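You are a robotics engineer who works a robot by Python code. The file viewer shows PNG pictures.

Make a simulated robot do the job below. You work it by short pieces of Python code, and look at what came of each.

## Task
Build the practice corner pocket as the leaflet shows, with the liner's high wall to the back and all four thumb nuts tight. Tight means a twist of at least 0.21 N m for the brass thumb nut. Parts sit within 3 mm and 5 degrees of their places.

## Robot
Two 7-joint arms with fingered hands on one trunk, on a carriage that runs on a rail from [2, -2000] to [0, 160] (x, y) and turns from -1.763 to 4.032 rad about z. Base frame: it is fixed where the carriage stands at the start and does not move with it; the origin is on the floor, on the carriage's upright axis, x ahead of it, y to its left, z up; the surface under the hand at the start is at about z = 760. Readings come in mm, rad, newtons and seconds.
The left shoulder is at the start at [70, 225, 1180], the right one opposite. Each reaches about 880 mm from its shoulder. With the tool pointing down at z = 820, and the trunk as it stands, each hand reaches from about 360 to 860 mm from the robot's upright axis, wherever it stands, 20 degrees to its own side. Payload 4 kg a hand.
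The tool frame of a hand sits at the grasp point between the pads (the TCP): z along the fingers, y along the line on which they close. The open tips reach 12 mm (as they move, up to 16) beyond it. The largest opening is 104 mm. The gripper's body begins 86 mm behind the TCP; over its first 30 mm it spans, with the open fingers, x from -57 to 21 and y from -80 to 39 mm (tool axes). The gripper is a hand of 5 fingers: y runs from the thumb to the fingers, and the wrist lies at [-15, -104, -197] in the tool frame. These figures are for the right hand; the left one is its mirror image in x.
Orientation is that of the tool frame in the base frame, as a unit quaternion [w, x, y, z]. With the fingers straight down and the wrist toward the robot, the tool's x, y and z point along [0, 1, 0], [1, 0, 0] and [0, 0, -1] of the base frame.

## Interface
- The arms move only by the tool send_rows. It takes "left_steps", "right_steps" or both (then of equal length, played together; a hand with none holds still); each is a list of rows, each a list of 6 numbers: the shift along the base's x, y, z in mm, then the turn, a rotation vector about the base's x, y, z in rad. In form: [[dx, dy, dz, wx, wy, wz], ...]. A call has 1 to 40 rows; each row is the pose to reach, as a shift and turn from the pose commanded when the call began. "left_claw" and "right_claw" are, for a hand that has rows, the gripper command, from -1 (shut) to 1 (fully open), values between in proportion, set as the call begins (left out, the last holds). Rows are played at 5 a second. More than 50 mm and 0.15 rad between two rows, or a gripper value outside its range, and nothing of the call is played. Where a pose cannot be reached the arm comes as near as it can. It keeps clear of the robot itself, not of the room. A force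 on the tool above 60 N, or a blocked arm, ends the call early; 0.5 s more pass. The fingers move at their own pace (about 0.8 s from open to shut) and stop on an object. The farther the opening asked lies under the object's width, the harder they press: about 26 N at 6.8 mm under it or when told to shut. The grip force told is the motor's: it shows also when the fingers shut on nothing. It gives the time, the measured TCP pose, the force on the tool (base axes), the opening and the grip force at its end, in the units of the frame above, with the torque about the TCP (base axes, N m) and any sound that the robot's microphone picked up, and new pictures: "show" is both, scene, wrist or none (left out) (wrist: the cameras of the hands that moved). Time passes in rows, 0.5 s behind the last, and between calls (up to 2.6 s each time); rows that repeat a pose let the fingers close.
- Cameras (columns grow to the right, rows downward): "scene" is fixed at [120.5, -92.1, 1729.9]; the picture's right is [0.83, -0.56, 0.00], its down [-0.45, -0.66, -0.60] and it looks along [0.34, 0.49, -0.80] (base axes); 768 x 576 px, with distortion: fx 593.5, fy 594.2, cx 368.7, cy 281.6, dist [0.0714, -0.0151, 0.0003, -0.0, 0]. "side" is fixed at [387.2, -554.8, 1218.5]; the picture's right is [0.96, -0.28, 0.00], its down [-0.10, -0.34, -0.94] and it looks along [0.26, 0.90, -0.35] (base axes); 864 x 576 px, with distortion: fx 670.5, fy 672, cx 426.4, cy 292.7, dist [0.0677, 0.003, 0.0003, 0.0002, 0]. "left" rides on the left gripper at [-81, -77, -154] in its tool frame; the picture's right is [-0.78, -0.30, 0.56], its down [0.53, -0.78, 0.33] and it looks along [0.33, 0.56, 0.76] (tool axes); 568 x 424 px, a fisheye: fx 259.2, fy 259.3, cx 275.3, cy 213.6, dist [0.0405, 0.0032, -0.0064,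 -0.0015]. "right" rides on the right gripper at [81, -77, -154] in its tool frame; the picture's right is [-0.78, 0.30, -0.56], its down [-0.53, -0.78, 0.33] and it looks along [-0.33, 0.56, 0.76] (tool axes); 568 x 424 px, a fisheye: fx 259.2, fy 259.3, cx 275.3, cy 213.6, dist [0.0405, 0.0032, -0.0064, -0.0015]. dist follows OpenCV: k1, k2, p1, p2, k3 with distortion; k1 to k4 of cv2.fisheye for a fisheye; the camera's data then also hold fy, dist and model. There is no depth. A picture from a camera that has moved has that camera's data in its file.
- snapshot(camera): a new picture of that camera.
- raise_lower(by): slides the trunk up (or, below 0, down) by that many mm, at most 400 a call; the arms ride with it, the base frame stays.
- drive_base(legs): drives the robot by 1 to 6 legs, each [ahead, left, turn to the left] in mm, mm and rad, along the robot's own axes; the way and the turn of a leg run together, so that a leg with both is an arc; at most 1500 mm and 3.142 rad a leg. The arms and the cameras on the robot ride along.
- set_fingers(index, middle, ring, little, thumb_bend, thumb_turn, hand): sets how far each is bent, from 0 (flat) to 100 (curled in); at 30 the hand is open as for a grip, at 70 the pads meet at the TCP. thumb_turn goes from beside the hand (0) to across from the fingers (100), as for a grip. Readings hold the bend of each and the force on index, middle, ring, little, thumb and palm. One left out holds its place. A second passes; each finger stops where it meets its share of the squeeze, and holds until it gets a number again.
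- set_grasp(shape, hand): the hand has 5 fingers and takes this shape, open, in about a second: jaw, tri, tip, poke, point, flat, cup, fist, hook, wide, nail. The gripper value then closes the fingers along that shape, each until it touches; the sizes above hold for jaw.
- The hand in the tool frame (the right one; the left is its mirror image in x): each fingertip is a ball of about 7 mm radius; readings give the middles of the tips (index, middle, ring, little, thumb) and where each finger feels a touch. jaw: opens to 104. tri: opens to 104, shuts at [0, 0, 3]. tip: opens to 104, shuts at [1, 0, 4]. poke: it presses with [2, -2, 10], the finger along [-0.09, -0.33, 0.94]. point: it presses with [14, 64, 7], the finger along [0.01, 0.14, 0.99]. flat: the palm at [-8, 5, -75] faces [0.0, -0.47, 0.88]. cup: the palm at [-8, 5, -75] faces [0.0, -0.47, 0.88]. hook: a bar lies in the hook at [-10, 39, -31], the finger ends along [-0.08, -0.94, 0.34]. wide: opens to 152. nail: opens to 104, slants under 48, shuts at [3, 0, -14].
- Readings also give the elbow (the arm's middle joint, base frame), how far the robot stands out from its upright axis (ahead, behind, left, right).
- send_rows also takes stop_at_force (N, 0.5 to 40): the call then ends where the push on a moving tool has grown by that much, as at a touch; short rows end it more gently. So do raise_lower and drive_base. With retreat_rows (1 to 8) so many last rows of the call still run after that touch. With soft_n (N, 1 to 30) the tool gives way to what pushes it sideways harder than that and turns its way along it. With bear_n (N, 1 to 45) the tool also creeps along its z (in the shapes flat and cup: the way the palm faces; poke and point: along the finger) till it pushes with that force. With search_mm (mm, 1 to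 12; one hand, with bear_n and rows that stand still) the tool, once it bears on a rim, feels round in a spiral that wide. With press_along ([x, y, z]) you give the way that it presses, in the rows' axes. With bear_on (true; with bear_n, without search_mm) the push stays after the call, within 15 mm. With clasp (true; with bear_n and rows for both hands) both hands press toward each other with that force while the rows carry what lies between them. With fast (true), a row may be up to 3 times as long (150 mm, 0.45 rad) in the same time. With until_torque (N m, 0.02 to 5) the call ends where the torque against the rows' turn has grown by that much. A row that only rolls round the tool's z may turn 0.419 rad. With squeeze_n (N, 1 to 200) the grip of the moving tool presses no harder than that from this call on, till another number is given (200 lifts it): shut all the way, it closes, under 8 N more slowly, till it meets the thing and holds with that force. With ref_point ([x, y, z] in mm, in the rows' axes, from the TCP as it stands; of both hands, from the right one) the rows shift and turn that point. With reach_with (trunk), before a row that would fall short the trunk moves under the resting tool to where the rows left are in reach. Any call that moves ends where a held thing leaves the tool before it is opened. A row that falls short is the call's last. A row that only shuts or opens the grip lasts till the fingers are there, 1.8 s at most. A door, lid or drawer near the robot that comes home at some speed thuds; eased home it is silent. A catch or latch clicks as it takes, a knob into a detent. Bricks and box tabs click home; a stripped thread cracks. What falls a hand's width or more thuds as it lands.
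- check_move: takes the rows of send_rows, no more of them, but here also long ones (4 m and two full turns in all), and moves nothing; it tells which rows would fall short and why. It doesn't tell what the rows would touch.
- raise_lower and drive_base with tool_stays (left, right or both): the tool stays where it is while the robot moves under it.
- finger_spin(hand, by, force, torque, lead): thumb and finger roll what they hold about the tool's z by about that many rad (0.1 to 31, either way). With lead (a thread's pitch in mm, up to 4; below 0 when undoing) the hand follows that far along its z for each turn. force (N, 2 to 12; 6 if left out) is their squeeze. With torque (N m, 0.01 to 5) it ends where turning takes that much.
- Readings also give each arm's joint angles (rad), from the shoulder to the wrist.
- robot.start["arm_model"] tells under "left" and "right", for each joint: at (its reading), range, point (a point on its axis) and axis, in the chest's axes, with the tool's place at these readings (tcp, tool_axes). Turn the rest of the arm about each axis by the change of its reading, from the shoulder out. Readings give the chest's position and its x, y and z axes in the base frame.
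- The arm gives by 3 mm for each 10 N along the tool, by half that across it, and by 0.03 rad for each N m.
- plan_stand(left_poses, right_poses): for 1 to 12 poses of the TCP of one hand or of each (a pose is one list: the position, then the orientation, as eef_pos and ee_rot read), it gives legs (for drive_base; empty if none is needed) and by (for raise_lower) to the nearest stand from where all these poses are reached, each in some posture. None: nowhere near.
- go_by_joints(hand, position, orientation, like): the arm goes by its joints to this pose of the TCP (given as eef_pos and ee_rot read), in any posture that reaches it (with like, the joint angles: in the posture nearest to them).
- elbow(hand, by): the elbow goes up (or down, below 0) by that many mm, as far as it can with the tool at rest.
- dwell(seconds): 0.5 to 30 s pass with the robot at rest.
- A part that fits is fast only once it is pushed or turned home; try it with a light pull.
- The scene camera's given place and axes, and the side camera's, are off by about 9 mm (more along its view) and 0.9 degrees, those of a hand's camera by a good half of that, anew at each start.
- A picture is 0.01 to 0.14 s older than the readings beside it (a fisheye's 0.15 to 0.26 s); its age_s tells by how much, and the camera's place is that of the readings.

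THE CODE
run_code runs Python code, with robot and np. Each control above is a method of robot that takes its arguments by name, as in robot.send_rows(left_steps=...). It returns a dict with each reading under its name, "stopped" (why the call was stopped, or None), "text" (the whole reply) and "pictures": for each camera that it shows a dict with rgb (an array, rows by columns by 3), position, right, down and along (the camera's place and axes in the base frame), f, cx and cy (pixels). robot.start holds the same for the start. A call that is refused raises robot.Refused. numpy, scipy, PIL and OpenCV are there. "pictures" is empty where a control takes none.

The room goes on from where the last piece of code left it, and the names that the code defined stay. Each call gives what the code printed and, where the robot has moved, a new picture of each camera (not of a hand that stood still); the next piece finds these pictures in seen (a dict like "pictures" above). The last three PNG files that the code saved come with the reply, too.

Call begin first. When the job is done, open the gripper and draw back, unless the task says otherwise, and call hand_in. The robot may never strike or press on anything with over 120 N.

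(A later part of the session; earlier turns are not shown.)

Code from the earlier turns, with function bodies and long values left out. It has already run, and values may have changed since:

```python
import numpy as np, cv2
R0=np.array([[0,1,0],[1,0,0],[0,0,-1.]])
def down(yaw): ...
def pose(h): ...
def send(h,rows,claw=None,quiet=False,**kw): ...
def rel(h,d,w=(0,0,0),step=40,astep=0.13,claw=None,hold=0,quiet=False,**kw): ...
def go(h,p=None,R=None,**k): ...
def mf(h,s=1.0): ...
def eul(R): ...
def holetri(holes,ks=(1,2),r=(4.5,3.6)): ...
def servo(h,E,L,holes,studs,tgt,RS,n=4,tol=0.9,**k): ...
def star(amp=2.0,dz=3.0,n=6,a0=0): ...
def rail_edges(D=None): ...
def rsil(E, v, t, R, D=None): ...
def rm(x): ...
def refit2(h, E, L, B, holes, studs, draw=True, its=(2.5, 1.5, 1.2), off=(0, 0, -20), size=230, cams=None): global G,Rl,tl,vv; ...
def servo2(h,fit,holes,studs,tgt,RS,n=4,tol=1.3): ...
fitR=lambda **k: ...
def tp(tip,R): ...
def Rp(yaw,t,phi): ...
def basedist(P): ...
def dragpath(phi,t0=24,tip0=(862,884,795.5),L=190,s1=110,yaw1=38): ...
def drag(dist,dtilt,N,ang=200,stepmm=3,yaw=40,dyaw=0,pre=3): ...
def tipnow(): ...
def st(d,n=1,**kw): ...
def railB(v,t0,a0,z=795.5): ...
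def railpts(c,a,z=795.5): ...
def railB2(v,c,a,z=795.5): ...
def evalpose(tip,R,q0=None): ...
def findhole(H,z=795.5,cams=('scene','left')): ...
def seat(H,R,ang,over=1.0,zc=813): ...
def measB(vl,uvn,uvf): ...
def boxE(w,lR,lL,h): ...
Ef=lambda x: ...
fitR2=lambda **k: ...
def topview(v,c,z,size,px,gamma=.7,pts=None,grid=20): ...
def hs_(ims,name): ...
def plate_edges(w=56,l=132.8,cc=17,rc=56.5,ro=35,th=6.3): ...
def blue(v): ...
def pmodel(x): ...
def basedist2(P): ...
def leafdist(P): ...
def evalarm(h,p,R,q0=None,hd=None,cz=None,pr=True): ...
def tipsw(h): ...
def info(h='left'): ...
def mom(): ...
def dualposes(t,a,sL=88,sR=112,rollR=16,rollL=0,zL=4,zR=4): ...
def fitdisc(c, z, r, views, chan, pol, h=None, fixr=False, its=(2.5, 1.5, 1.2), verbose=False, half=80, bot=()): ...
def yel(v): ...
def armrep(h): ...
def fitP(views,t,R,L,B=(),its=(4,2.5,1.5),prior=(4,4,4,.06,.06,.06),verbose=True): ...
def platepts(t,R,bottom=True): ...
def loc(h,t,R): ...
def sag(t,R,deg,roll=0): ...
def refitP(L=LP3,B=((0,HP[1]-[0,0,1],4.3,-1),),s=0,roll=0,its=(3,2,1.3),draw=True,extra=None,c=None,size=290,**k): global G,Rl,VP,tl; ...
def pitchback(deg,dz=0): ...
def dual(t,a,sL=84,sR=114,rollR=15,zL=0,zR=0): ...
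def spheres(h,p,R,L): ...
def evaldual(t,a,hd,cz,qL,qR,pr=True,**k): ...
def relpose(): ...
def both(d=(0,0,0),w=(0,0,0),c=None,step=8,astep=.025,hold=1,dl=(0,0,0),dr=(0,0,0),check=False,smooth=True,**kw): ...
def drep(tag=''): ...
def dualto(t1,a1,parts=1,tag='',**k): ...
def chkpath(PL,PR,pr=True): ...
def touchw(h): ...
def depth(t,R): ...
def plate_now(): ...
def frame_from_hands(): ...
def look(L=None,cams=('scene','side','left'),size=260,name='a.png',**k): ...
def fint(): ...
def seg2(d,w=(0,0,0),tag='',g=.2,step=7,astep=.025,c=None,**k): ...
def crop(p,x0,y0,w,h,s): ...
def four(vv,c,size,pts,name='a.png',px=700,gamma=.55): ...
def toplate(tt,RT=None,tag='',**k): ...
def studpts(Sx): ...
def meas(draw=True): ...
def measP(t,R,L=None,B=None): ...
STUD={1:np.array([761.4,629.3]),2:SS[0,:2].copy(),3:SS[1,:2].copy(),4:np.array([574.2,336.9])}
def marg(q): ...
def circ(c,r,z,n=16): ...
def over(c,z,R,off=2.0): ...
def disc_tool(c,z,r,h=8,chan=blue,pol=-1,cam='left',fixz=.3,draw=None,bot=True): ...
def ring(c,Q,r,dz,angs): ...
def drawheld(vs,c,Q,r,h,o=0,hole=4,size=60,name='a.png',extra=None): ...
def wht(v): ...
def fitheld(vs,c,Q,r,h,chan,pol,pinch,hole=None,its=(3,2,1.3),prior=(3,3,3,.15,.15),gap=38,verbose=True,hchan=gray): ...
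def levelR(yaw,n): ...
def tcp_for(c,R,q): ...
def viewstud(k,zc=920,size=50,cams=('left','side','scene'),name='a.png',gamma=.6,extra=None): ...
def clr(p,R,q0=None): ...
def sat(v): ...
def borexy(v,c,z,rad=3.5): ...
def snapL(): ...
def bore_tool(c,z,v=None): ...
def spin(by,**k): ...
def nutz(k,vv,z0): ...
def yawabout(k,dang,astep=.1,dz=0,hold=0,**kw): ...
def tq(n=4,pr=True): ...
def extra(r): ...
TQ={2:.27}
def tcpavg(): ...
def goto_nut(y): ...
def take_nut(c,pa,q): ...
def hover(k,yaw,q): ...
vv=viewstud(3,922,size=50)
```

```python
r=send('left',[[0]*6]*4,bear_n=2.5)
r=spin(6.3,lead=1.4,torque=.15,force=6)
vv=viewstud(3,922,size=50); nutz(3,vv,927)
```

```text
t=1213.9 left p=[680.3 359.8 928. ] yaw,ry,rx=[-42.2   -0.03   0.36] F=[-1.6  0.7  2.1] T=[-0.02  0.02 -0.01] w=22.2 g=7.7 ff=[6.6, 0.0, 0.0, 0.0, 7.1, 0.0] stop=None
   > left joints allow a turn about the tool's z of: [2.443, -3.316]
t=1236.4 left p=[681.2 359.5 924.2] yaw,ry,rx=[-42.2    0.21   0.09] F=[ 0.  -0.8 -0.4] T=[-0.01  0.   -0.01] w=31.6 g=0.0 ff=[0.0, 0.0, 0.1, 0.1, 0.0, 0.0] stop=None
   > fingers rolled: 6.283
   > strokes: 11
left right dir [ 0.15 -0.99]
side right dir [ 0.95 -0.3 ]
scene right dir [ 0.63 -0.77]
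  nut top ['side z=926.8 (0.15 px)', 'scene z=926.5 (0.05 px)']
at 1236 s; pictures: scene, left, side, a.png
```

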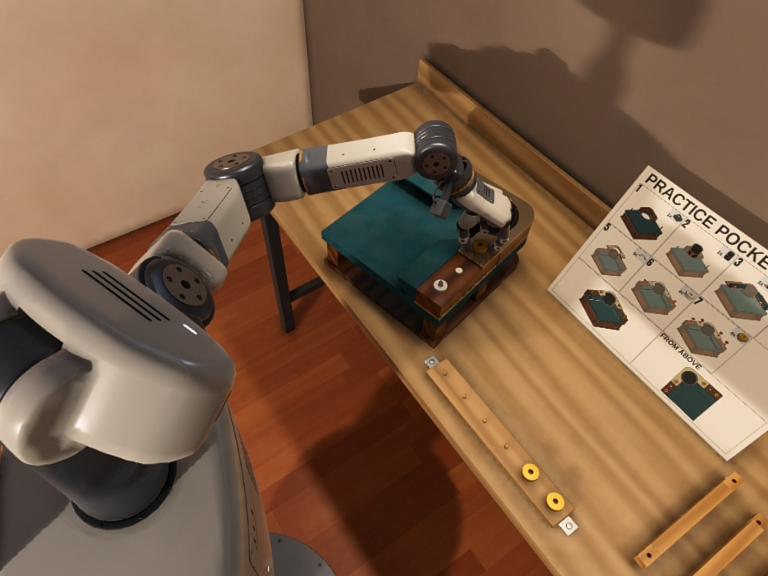

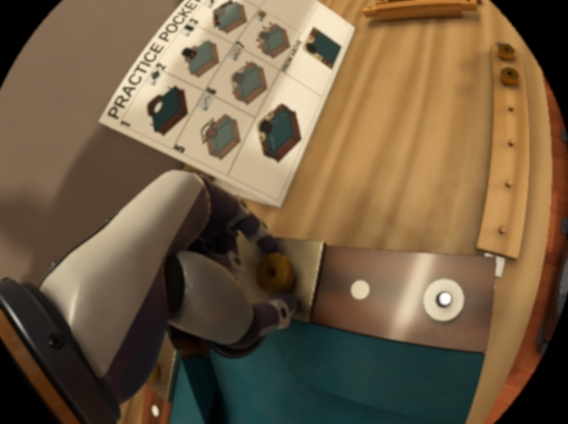

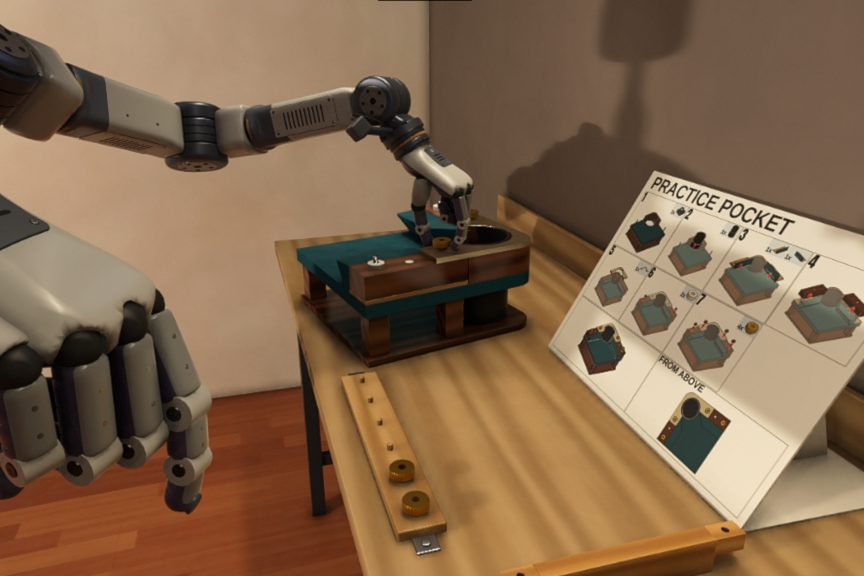

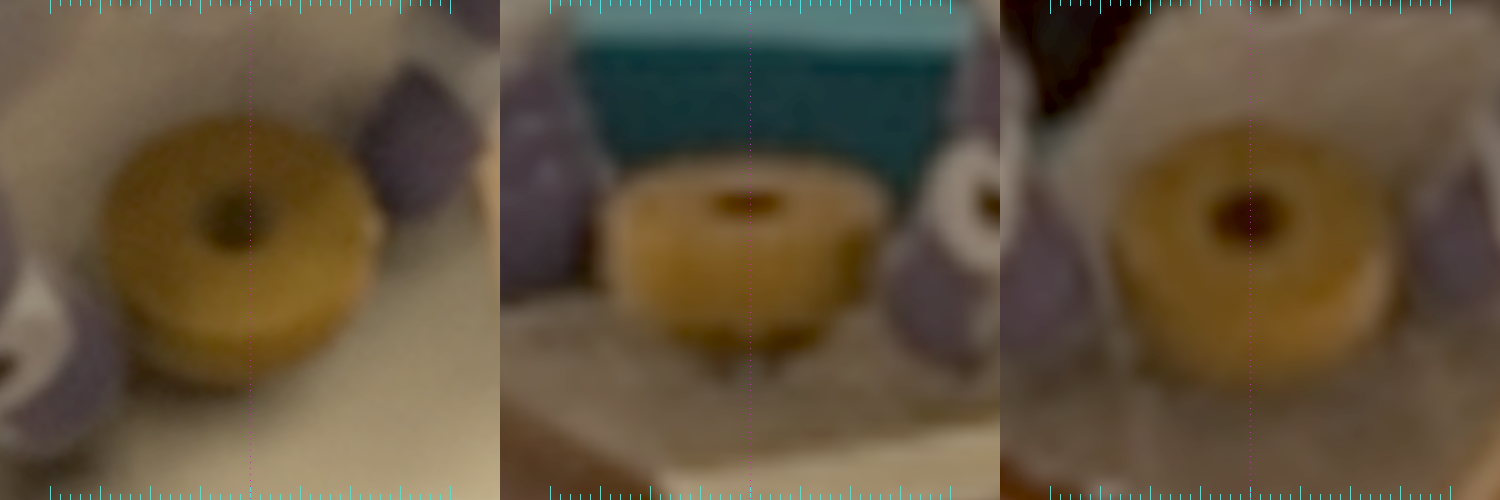

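```python
r=send('left',[[0,0,1.8,0,0,0]]*2,quiet=True)
r=spin(15,lead=1.4,torque=.15,force=6)
vv=viewstud(3,922,size=50); nutz(3,vv,923.7)
```

```text
t=1290.8 left p=[681.8 358.9 924.1] yaw,ry,rx=[-42.2    0.21   0.09] F=[1.1 1.1 0. ] T=[0.02 0.01 0.02] w=31.4 g=0.0 ff=[0.0, 0.0, 0.1, 0.0, 0.0, 0.0] stop=None
   > fingers rolled: 14.957
   > strokes: 26
left right dir [ 0.16 -0.99]
side right dir [ 0.95 -0.3 ]
scene right dir [ 0.63 -0.77]
  nut top ['side z=925.2 (0.17 px)', 'scene z=924.1 (0.03 px)']
at 1291 s; pictures: scene, side, a.png
```

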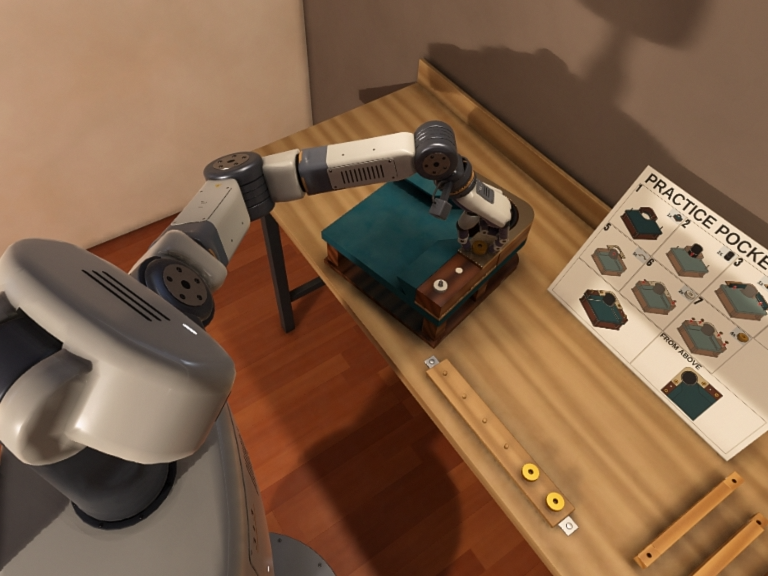

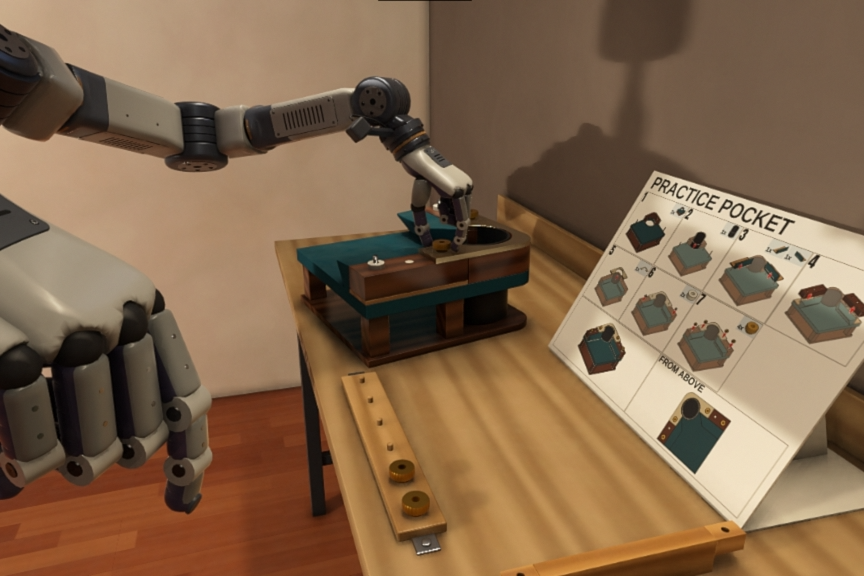

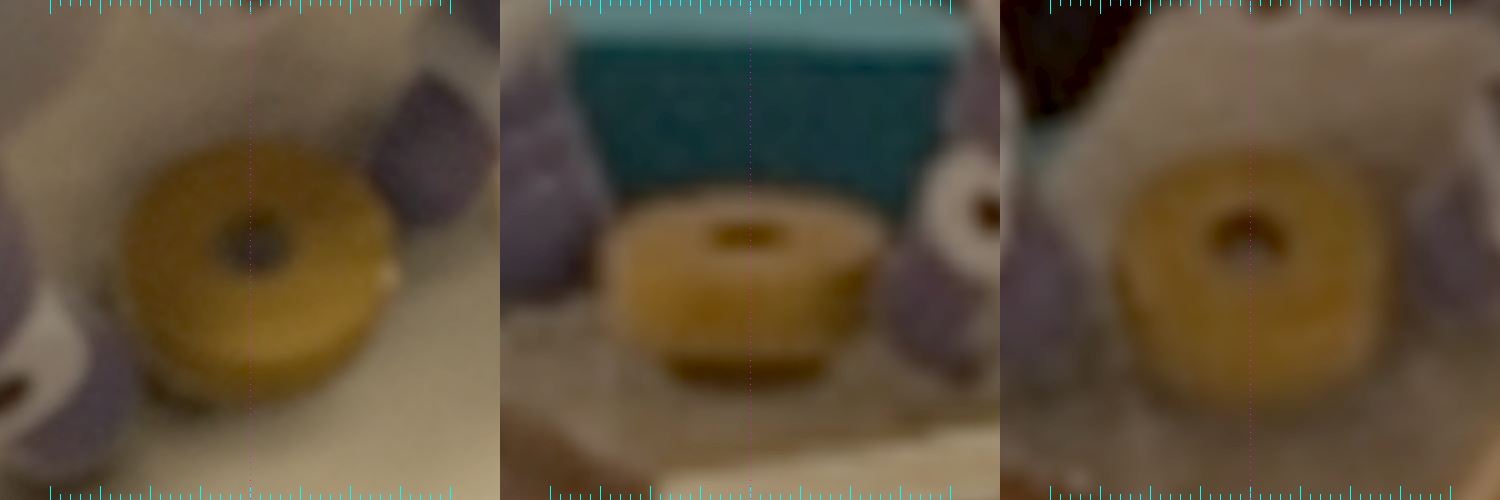

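```python
r=spin(2.5,lead=.5,torque=.15,force=6)
def prep(k,yaw,ztcp=923.6):
    r=send('left',[[0]*6]*2,claw=-.22,squeeze_n=200,quiet=True)
    y0=eul(pose('left')[1]@R0.T)[0]; r=yawabout(k,np.radians(yaw-y0),hold=2,quiet=True); assert not r['stopped']; armrep('left')
    pa,v=tcpavg(); P_,q,v=bore_tool(STUD[k],923.6,v); print('  avg tcp',pa.round(1)); return pa,q
def tighten(k,target=.28,ymin=-60,step=.06):
    r=send('left',[[0]*6]*5,claw=-1,squeeze_n=200); T,F=tq(2); info('left')
    while True:
        r=yawabout(k,-step,hold=1,quiet=True); ex=extra(r)
        if ex: print(ex)
        T,F=tq(2 if T[2]<.2 else 5)
        if r['stopped'] or T[2]>target or eul(pose('left')[1]@R0.T)[0]<ymin or np.linalg.norm(F)>9: return T[2]
pa,q=prep(3,8)
vv=viewstud(3,922,size=60)
```

```text
t=1318.8 left p=[681.5 360.4 927.6] yaw,ry,rx=[-43.33   0.06   0.15] F=[ 0.   0.9 -0.3] T=[0. 0. 0.] w=45.6 g=0.1 ff=[0.0, 0.1, 0.1, 0.0, 0.0, 0.0] stop=the twist at the wrist rose to the torque asked for
   > fingers rolled: 2.409
   > strokes: 7
   > stopped: the twist at the wrist rose to the torque asked for
   q [0.735, 0.997, -0.597, 1.787, 0.675, -1.47, 0.918] elbow [355.8, 574.9, 1042.2] arm-base 195 chest [   1.2  158.8 1173.1]
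  bore [681.2 360.2 923.6] in tool [-0.9 -0.7  3.9] tcp [681.8 361.2 927.5]
  avg tcp [682.1 361.8 927.3]
left right dir [ 0.85 -0.52]
side right dir [ 0.95 -0.3 ]
scene right dir [ 0.63 -0.77]
at 1322 s; pictures: scene, left, side, a.png
```

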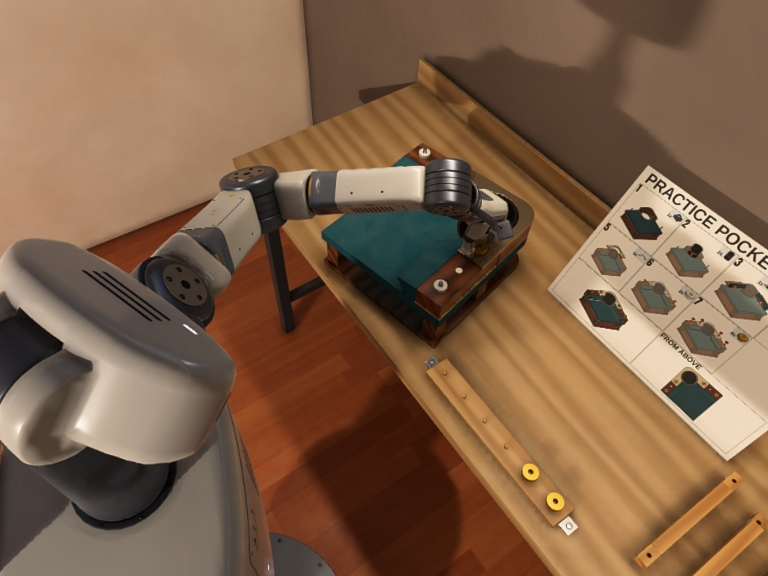

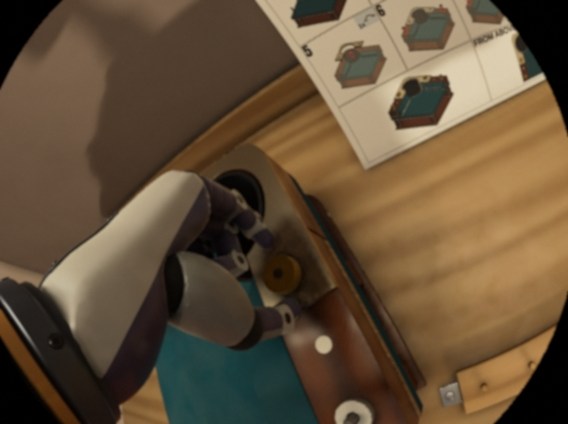

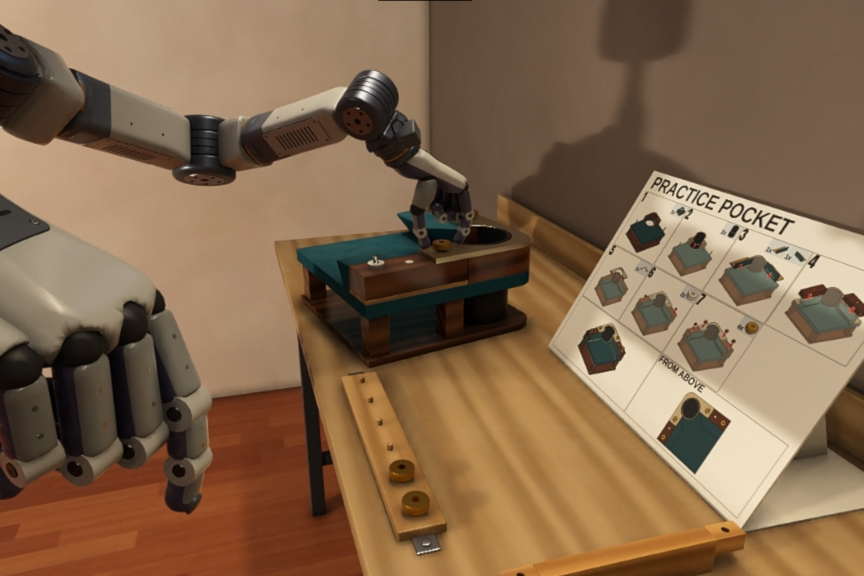

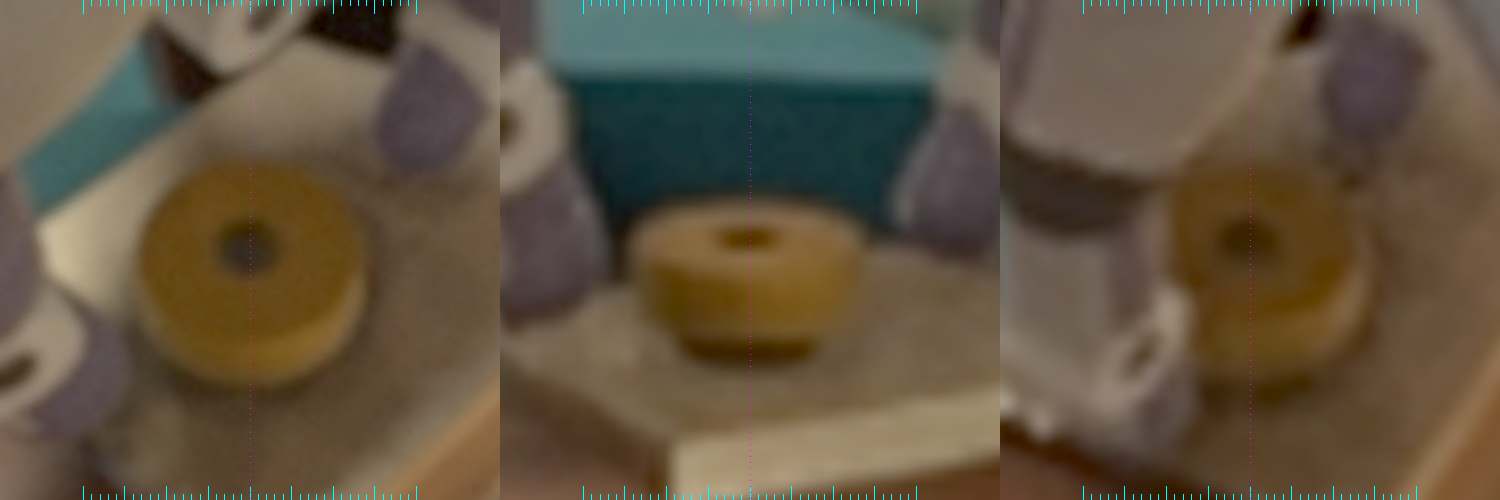

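```python
def centre(pa,q,z=923.3):
    R=pose('left')[1]; d=R@np.array([q[0]+.2,q[1]+1.9,0]); d[2]=z-pa[2]; print('move',d)
    return rel('left',d,step=2,hold=2,stop_at_force=3)
centre(pa,q)
TQ[3]=tighten(3)
```

```text
move [ 1.23 -0.48 -3.95]
t=1323.4 left p=[684.6 361.7 922.2] yaw,ry,rx=[ 8.19 -0.16 -0.01] F=[ 0.5  0.5 -0.6] T=[0.   0.01 0.02] w=41.6 g=0.0 ff=[0.1, 0.0, 0.0, 0.0, 0.1, 0.1] stop=None
   > left joints allow a turn about the tool's z of: [2.793, -2.443]
t=1326.1 left p=[684.5 361.4 922.1] yaw,ry,rx=[ 7.87 -0.08 -0.09] F=[-0.2 -1.8  0.1] T=[-0.04  0.01 -0.08] w=18.0 g=25.8 ff=[24.9, 0.0, 0.0, 0.1, 25.1, 0.1] stop=None
   > left joints allow a turn about the tool's z of: [2.793, -2.443]
   Tz -0.080 [-0.09, -0.07] F [-0.4 -1.2  0.1] yaw 7.9 g 26.0 w 17.9 touch [-0.8, 11.5, 4.3] [0.0, -15.2, 3.0] []
   tips [-0.4, 14.6, 3.6] [2.1, -19.4, 3.4] touch [[-0.8, 11.5, 4.3], [0.0, -15.2, 3.0]]
   Tz -0.070 [-0.06, -0.08] F [ 0.   0.1 -0.2] yaw 4.8 g 26.4 w 18.1 touch [0.6, 11.6, 3.8] [-1.9, -15.0, 2.2] []
   Tz 0.020 [0.05, -0.01] F [-0.9  1.5  0.8] yaw 1.1 g 11.6 w 19.2 touch [0.0, 11.5, 3.3] [-1.6, -14.5, 3.1] []
   Tz 0.025 [0.06, -0.01] F [-0.9 -1.9  0.2] yaw -2.1 g 25.8 w 18.8 touch [-1.1, 11.4, 4.5] [-0.6, -15.9, 3.2] []
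   Tz 0.050 [0.04, 0.06] F [ 0.3 -3.1  0.1] yaw -5.4 g 26.1 w 18.6 touch [-1.3, 10.4, 4.1] [-1.4, -14.7, 3.4] []
   Tz 0.095 [0.08, 0.11] F [-1.6 -1.9  0. ] yaw -9.2 g 26.0 w 18.6 touch [-1.4, 11.1, 3.7] [-2.4, -15.0, 3.5] []
   Tz 0.160 [0.16, 0.16] F [-1.7 -2.7  0.1] yaw -12.2 g 26.4 w 18.4 touch [-1.3, 10.6, 3.3] [-2.3, -15.0, 2.8] []
   Tz 0.210 [0.21, 0.21] F [-2.2 -2.9  0.1] yaw -15.7 g 25.6 w 18.4 touch [-0.4, 10.8, 3.8] [-1.9, -15.3, 2.4] []
   Tz 0.204 [0.2, 0.2, 0.21, 0.21, 0.2] F [-1.9 -3.4  0.1] yaw -19.0 g 26.0 w 18.5 touch [-1.0, 11.0, 4.3] [1.7, -14.8, 2.5] []
   Tz 0.188 [0.21, 0.19, 0.18, 0.17, 0.19] F [-1.6 -2.1  0.1] yaw -22.7 g 26.2 w 18.2 touch [-0.8, 11.2, 3.9] [1.3, -14.4, 3.1] []
   Tz 0.195 [0.18, 0.21] F [-1.5 -1.7  0.1] yaw -25.8 g 25.4 w 18.2 touch [-1.2, 10.8, 3.7] [-0.4, -15.0, 2.4] []
   Tz 0.265 [0.28, 0.25] F [-0.6 -0.4  0. ] yaw -29.3 g 26.1 w 17.7 touch [-1.1, 11.2, 5.1] [-0.8, -14.9, 3.3] []
   Tz 0.254 [0.26, 0.25, 0.26, 0.25, 0.25] F [-0.8 -0.7  0. ] yaw -32.5 g 26.4 w 17.9 touch [-0.8, 10.8, 3.6] [0.2, -14.5, 3.3] []
   Tz 0.290 [0.3, 0.29, 0.29, 0.28, 0.29] F [-2.2 -2.   0.2] yaw -36.0 g 25.9 w 17.9 touch [-1.0, 11.1, 4.7] [0.1, -15.0, 3.0] []
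at 1354 s; pictures: scene, left, side
```

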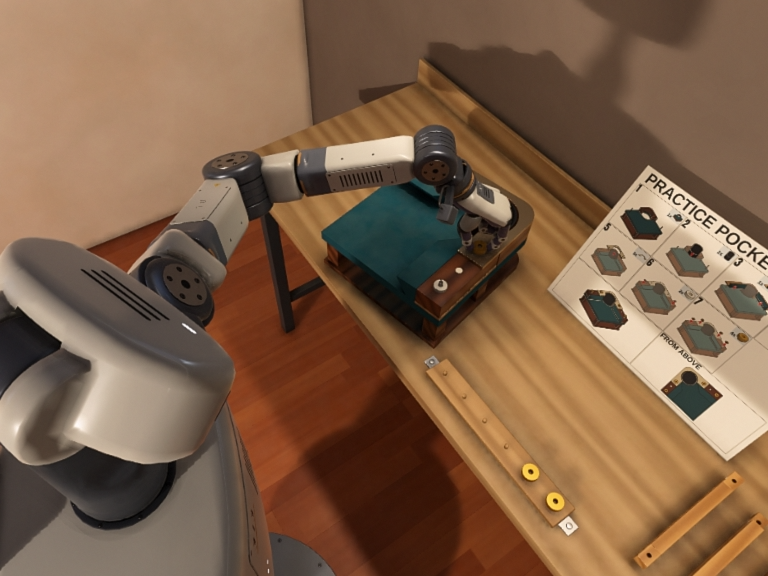

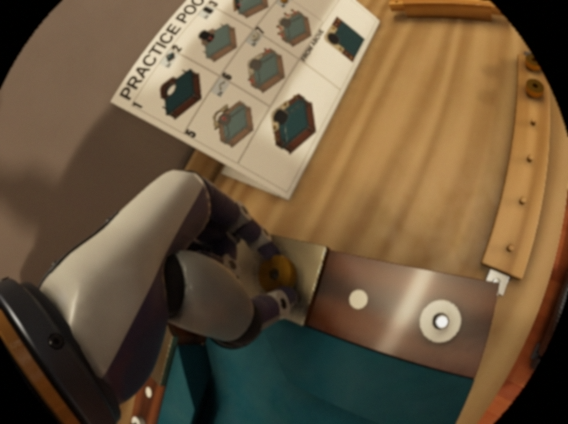

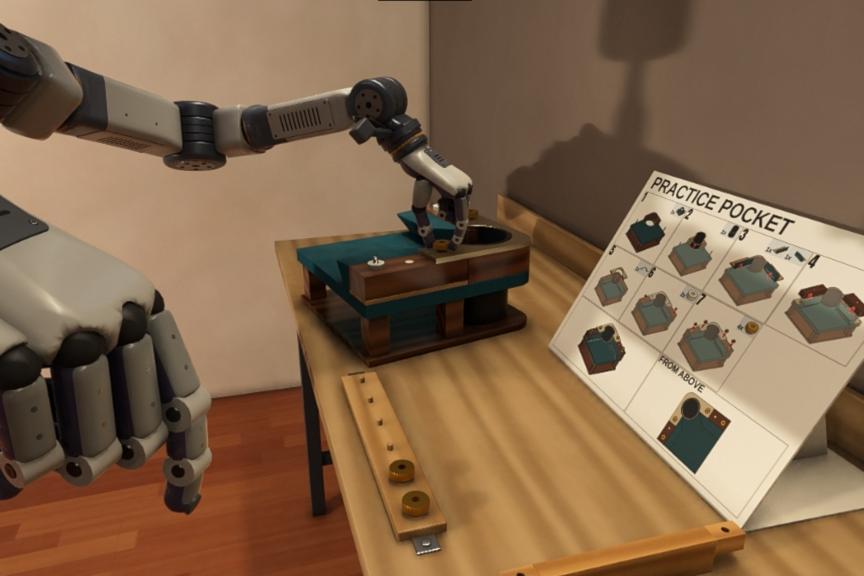

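```python
r=send('left',[[0]*6]*3,claw=-.15,squeeze_n=200); T,F=tq(2)
r=rel('left',[0,0,55],step=10,hold=1)
vv=viewstud(3,920,size=50,name='b.png')
c,pa=goto_nut(25); print(pa)
P_,q,v=bore_tool(c,786.7)
```

```text
t=1355.7 left p=[683.3 360.  924. ] yaw,ry,rx=[-36.51   0.05   0.41] F=[0.3 1.2 0.5] T=[ 0.01  0.01 -0.02] w=44.8 g=0.1 ff=[0.1, 0.0, 0.0, 0.1, 0.1, 0.0] stop=None
   > left joints allow a turn about the tool's z of: [2.618, -3.142]
   Tz -0.020 [-0.02, -0.02] F [ 0.   0.2 -0.1] yaw -36.5 g 0.0 w 44.8 touch None None []
t=1358.3 left p=[682.5 359.7 978.5] yaw,ry,rx=[-36.51   0.05   0.41] F=[ 0.3 -0.4 -0.5] T=[ 0.   -0.01 -0.01] w=44.8 g=0.1 ff=[0.0, 0.1, 0.0, 0.0, 0.0, 0.0] stop=None
   > left joints allow a turn about the tool's z of: [1.745, -3.316]
left right dir [ 0.25 -0.97]
side right dir [ 0.95 -0.3 ]
scene right dir [ 0.63 -0.77]
   q [0.787, 0.38, -1.14, 1.784, 0.302, -1.471, 1.094] elbow [387.8, 386.2, 950.8] arm-base 148 chest [  -0.8  159.4 1171.7]
  bore [529.8  24.3 786.7] in tool [ 0.9  0.5 17.8] tcp [529.1  23.7 804.5]
[529.21  23.86 804.36]
  bore [529.9  24.3 786.7] in tool [ 0.8  0.6 17.8] tcp [529.1  23.7 804.5]
at 1363 s; pictures: scene, left, side, b.png
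```

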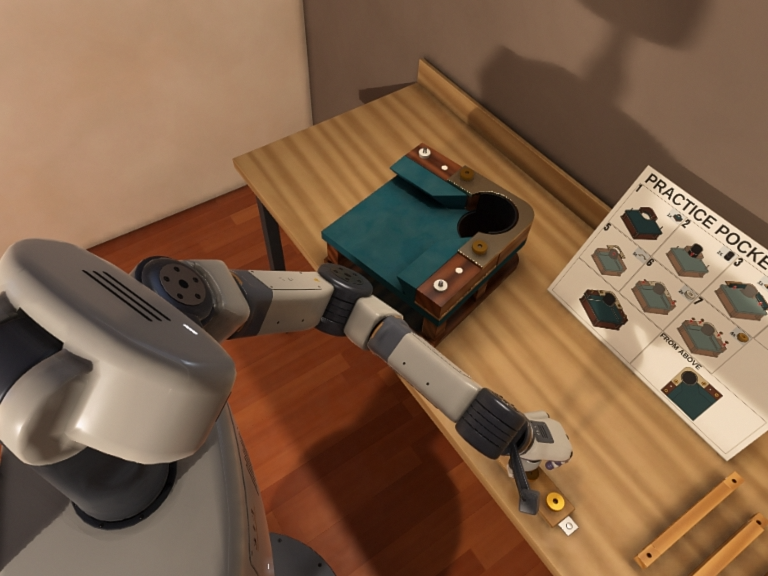

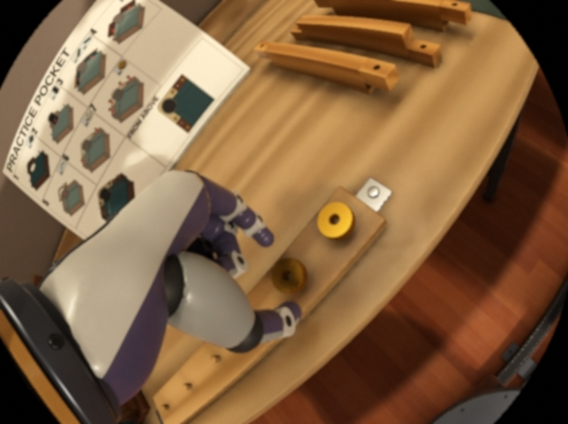

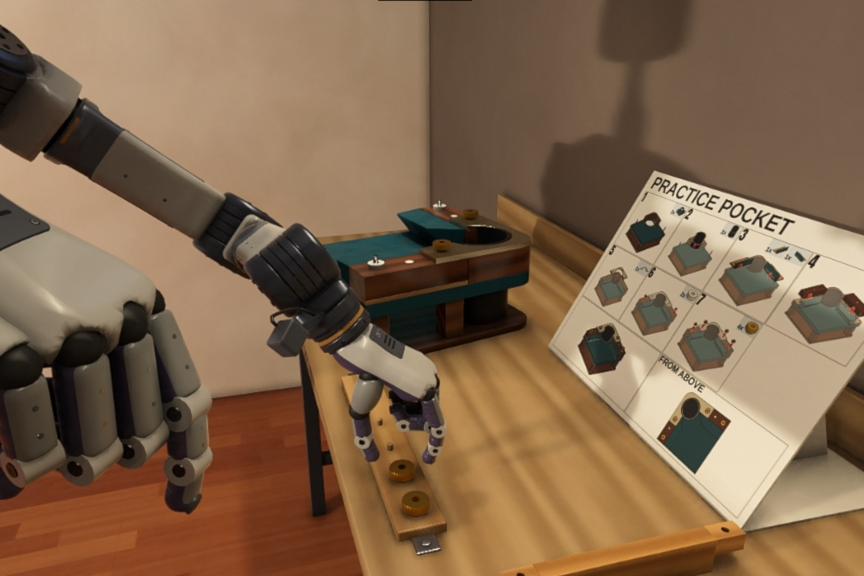

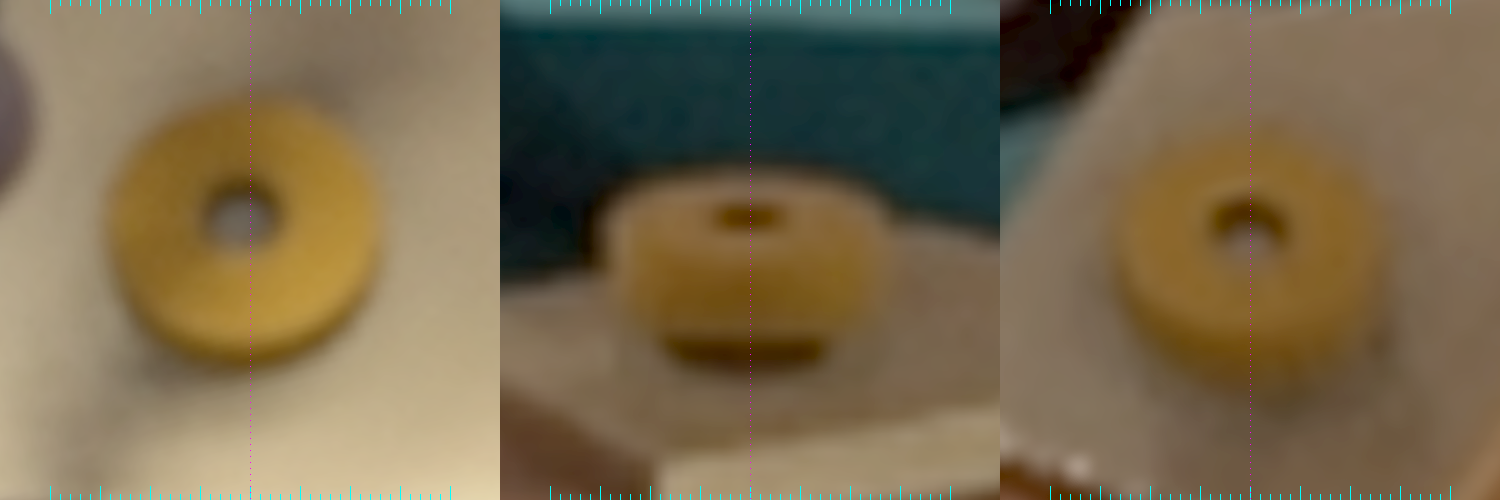

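```python
q3=take_nut(c,pa,q)
```

```text
move [  2.34   0.01 -18.06]
  bore [529.7  23.2 786.7] in tool [ 0.1 -1.8 -1.2] tcp [531.4  22.5 785.5]
t=1367.4 left p=[532.4  24.5 785.2] yaw,ry,rx=[-20.2    0.07  -0.09] F=[ 0.5  0.4 -0.3] T=[ 0.01  0.02 -0.02] w=22.4 g=7.7 ff=[7.3, 0.1, 0.0, 0.1, 7.3, 0.1] stop=None
   > left joints allow a turn about the tool's z of: [3.665, -2.094]
   tips [-0.5, 15.5, 4.4] [0.7, -21.5, 2.9] touch [[0.0, 11.0, 4.0], [-0.7, -15.0, 2.6]]
t=1369.8 left p=[530.   24.7 824.2] yaw,ry,rx=[-20.11   0.16  -0.03] F=[ 0.1 -0.4  0.2] T=[0.01 0.01 0.  ] w=22.4 g=7.8 ff=[7.4, 0.0, 0.0, 0.1, 7.3, 0.1] stop=None
   > left joints allow a turn about the tool's z of: [3.84, -1.92]
   tips [-0.5, 15.5, 4.4] [0.7, -21.5, 2.9] touch [[0.5, 10.9, 4.5], [0.6, -15.3, 2.5]]
  bore [528.6  25.  825. ] in tool [-0.3 -2.2 -0.5] tcp [530.8  24.4 824.5]
at 1370 s; pictures: scene, left, side, a.png
```

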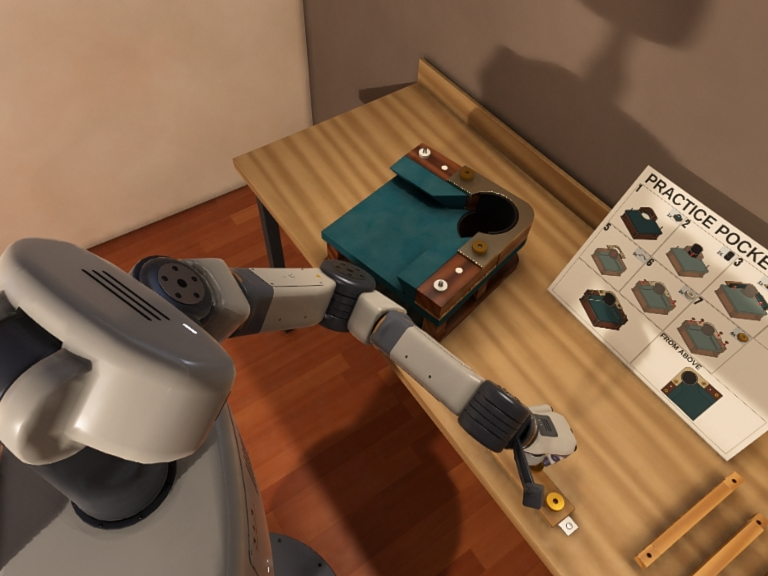

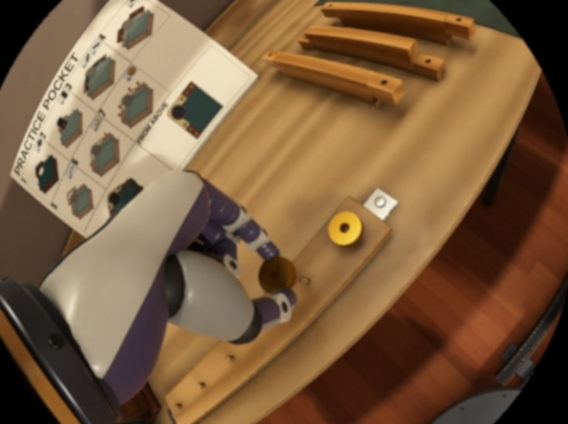

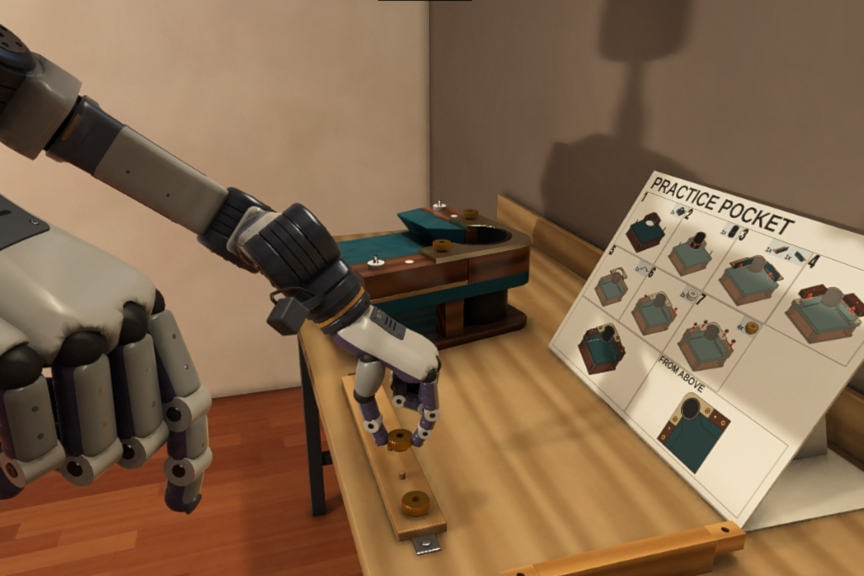

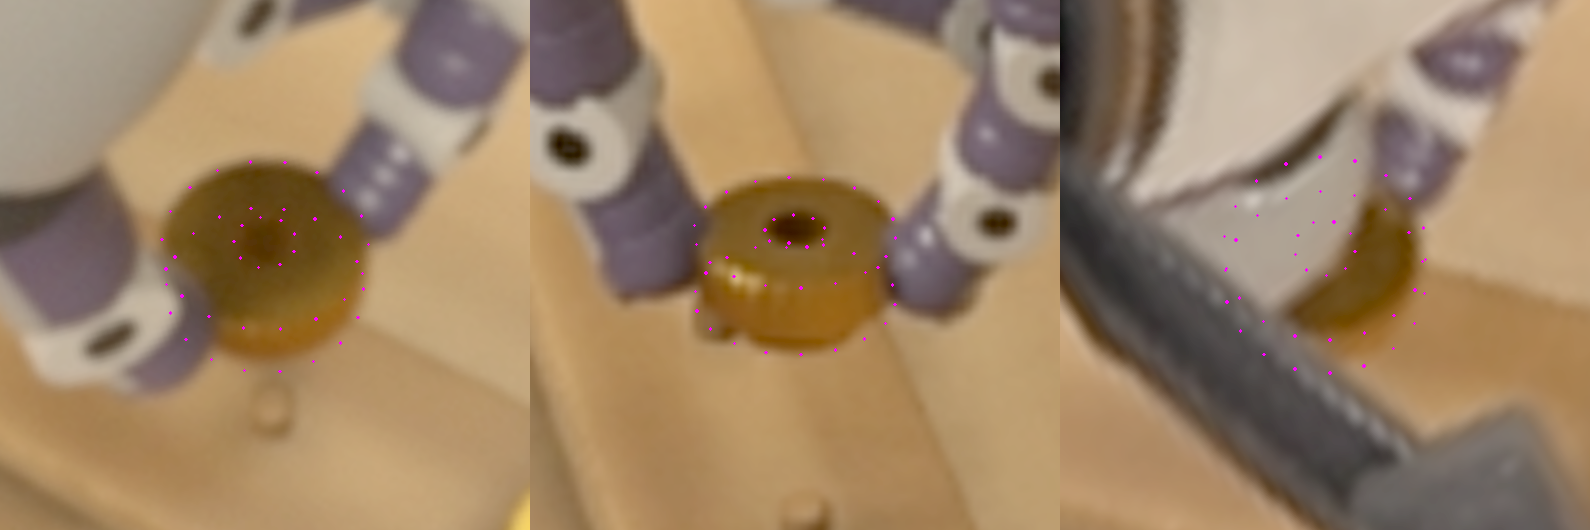

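```python
vv=hover(1,-26,np.array([-.3,-2.2,-.8]))
```

```text
t=1377.6 left p=[763.4 628.4 941.9] yaw,ry,rx=[-25.89  -0.06   0.1 ] F=[ 1.3 -0.6 -0.7] T=[-0.03  0.02 -0.01] w=22.4 g=8.3 ff=[7.2, 0.1, 0.0, 0.0, 7.1, 0.0] stop=None
   > left joints allow a turn about the tool's z of: [0.175, -2.094]
   q [1.045, 1.047, -0.452, 0.66, 1.332, -1.257, -0.777] elbow [376.6, 582.2, 1099.8] arm-base 234 chest [  -0.4  158.8 1172.6]
   tips [-0.5, 15.5, 4.4] [0.8, -19.9, 3.3] touch [[-0.1, 11.2, 3.9], [0.1, -15.0, 3.1]]
left right dir [ 0.44 -0.9 ]
side right dir [ 0.95 -0.3 ]
scene right dir [ 0.75 -0.66]
at 1378 s; pictures: scene, left, side, a.png
```

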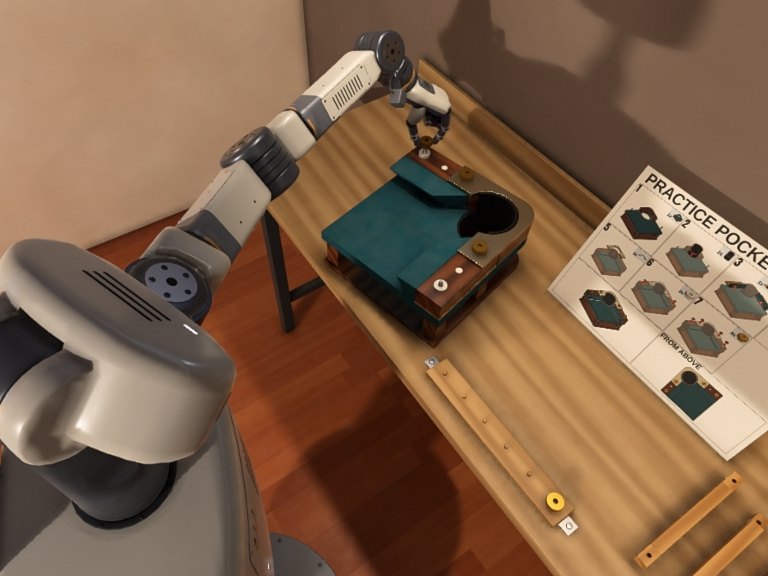

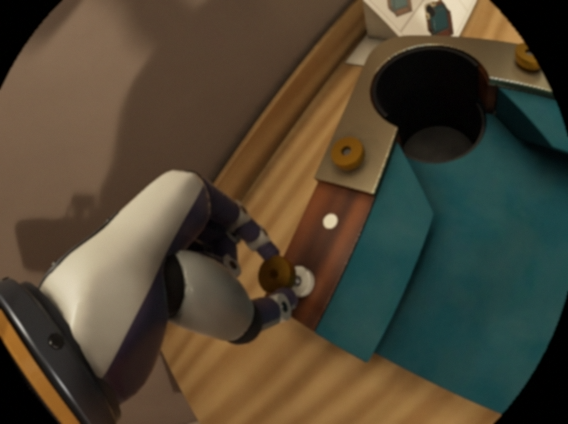

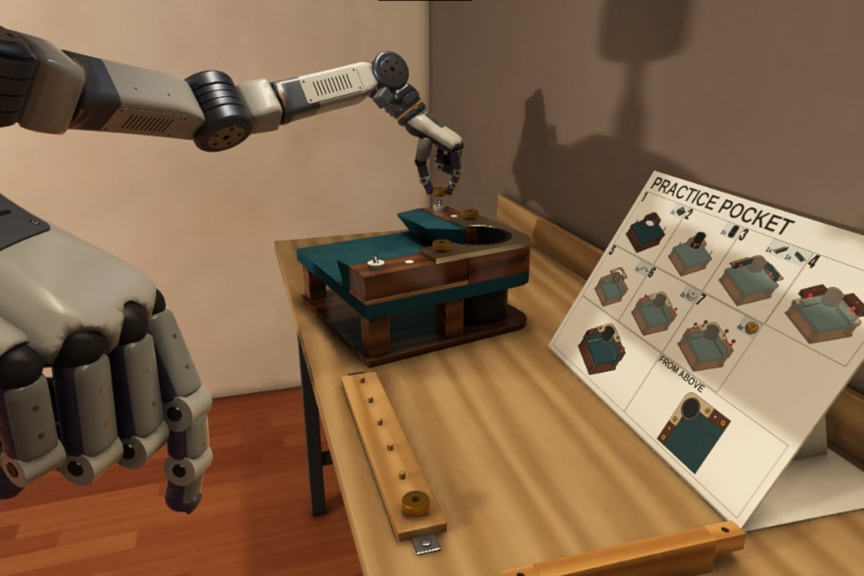

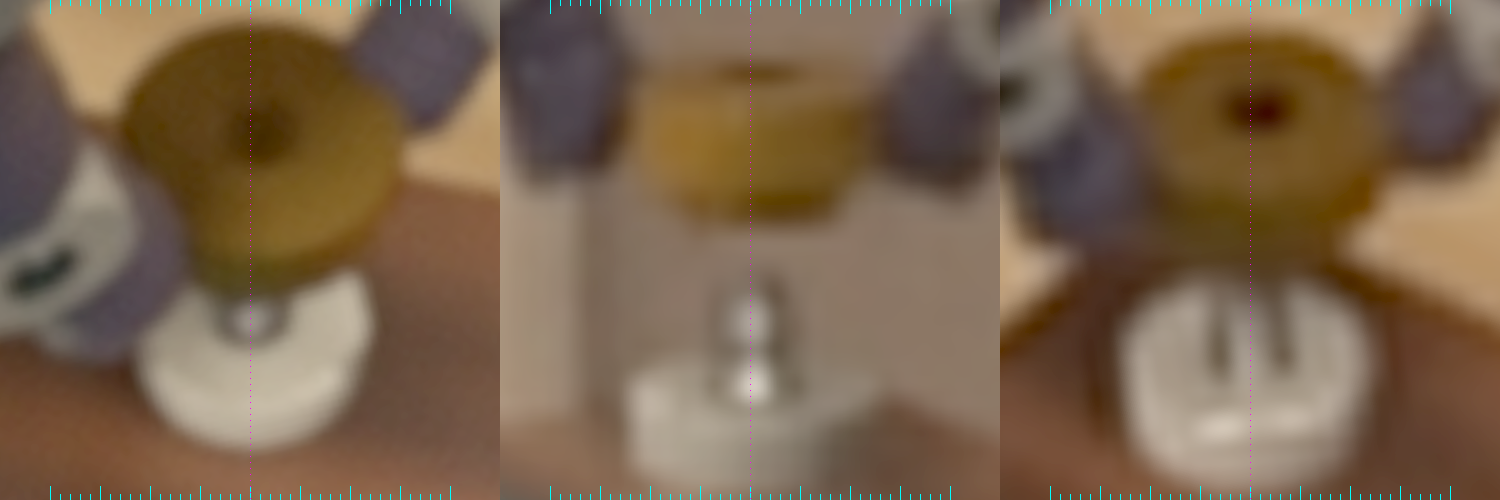

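```python
r=rel('left',[-.3,1.0,-5],step=2,hold=2)
vv=viewstud(1,922,size=50)
```

```text
t=1378.7 left p=[762.7 630.2 937.8] yaw,ry,rx=[-25.89  -0.02   0.25] F=[ 0.  -0.3 -0.8] T=[-0.03  0.02  0.01] w=22.4 g=7.7 ff=[7.1, 0.1, 0.0, 0.1, 7.1, 0.0] stop=None
   > left joints allow a turn about the tool's z of: [0.175, -2.094]
left right dir [ 0.43 -0.9 ]
side right dir [ 0.95 -0.3 ]
scene right dir [ 0.75 -0.66]
at 1379 s; pictures: scene, left, side, a.png
```

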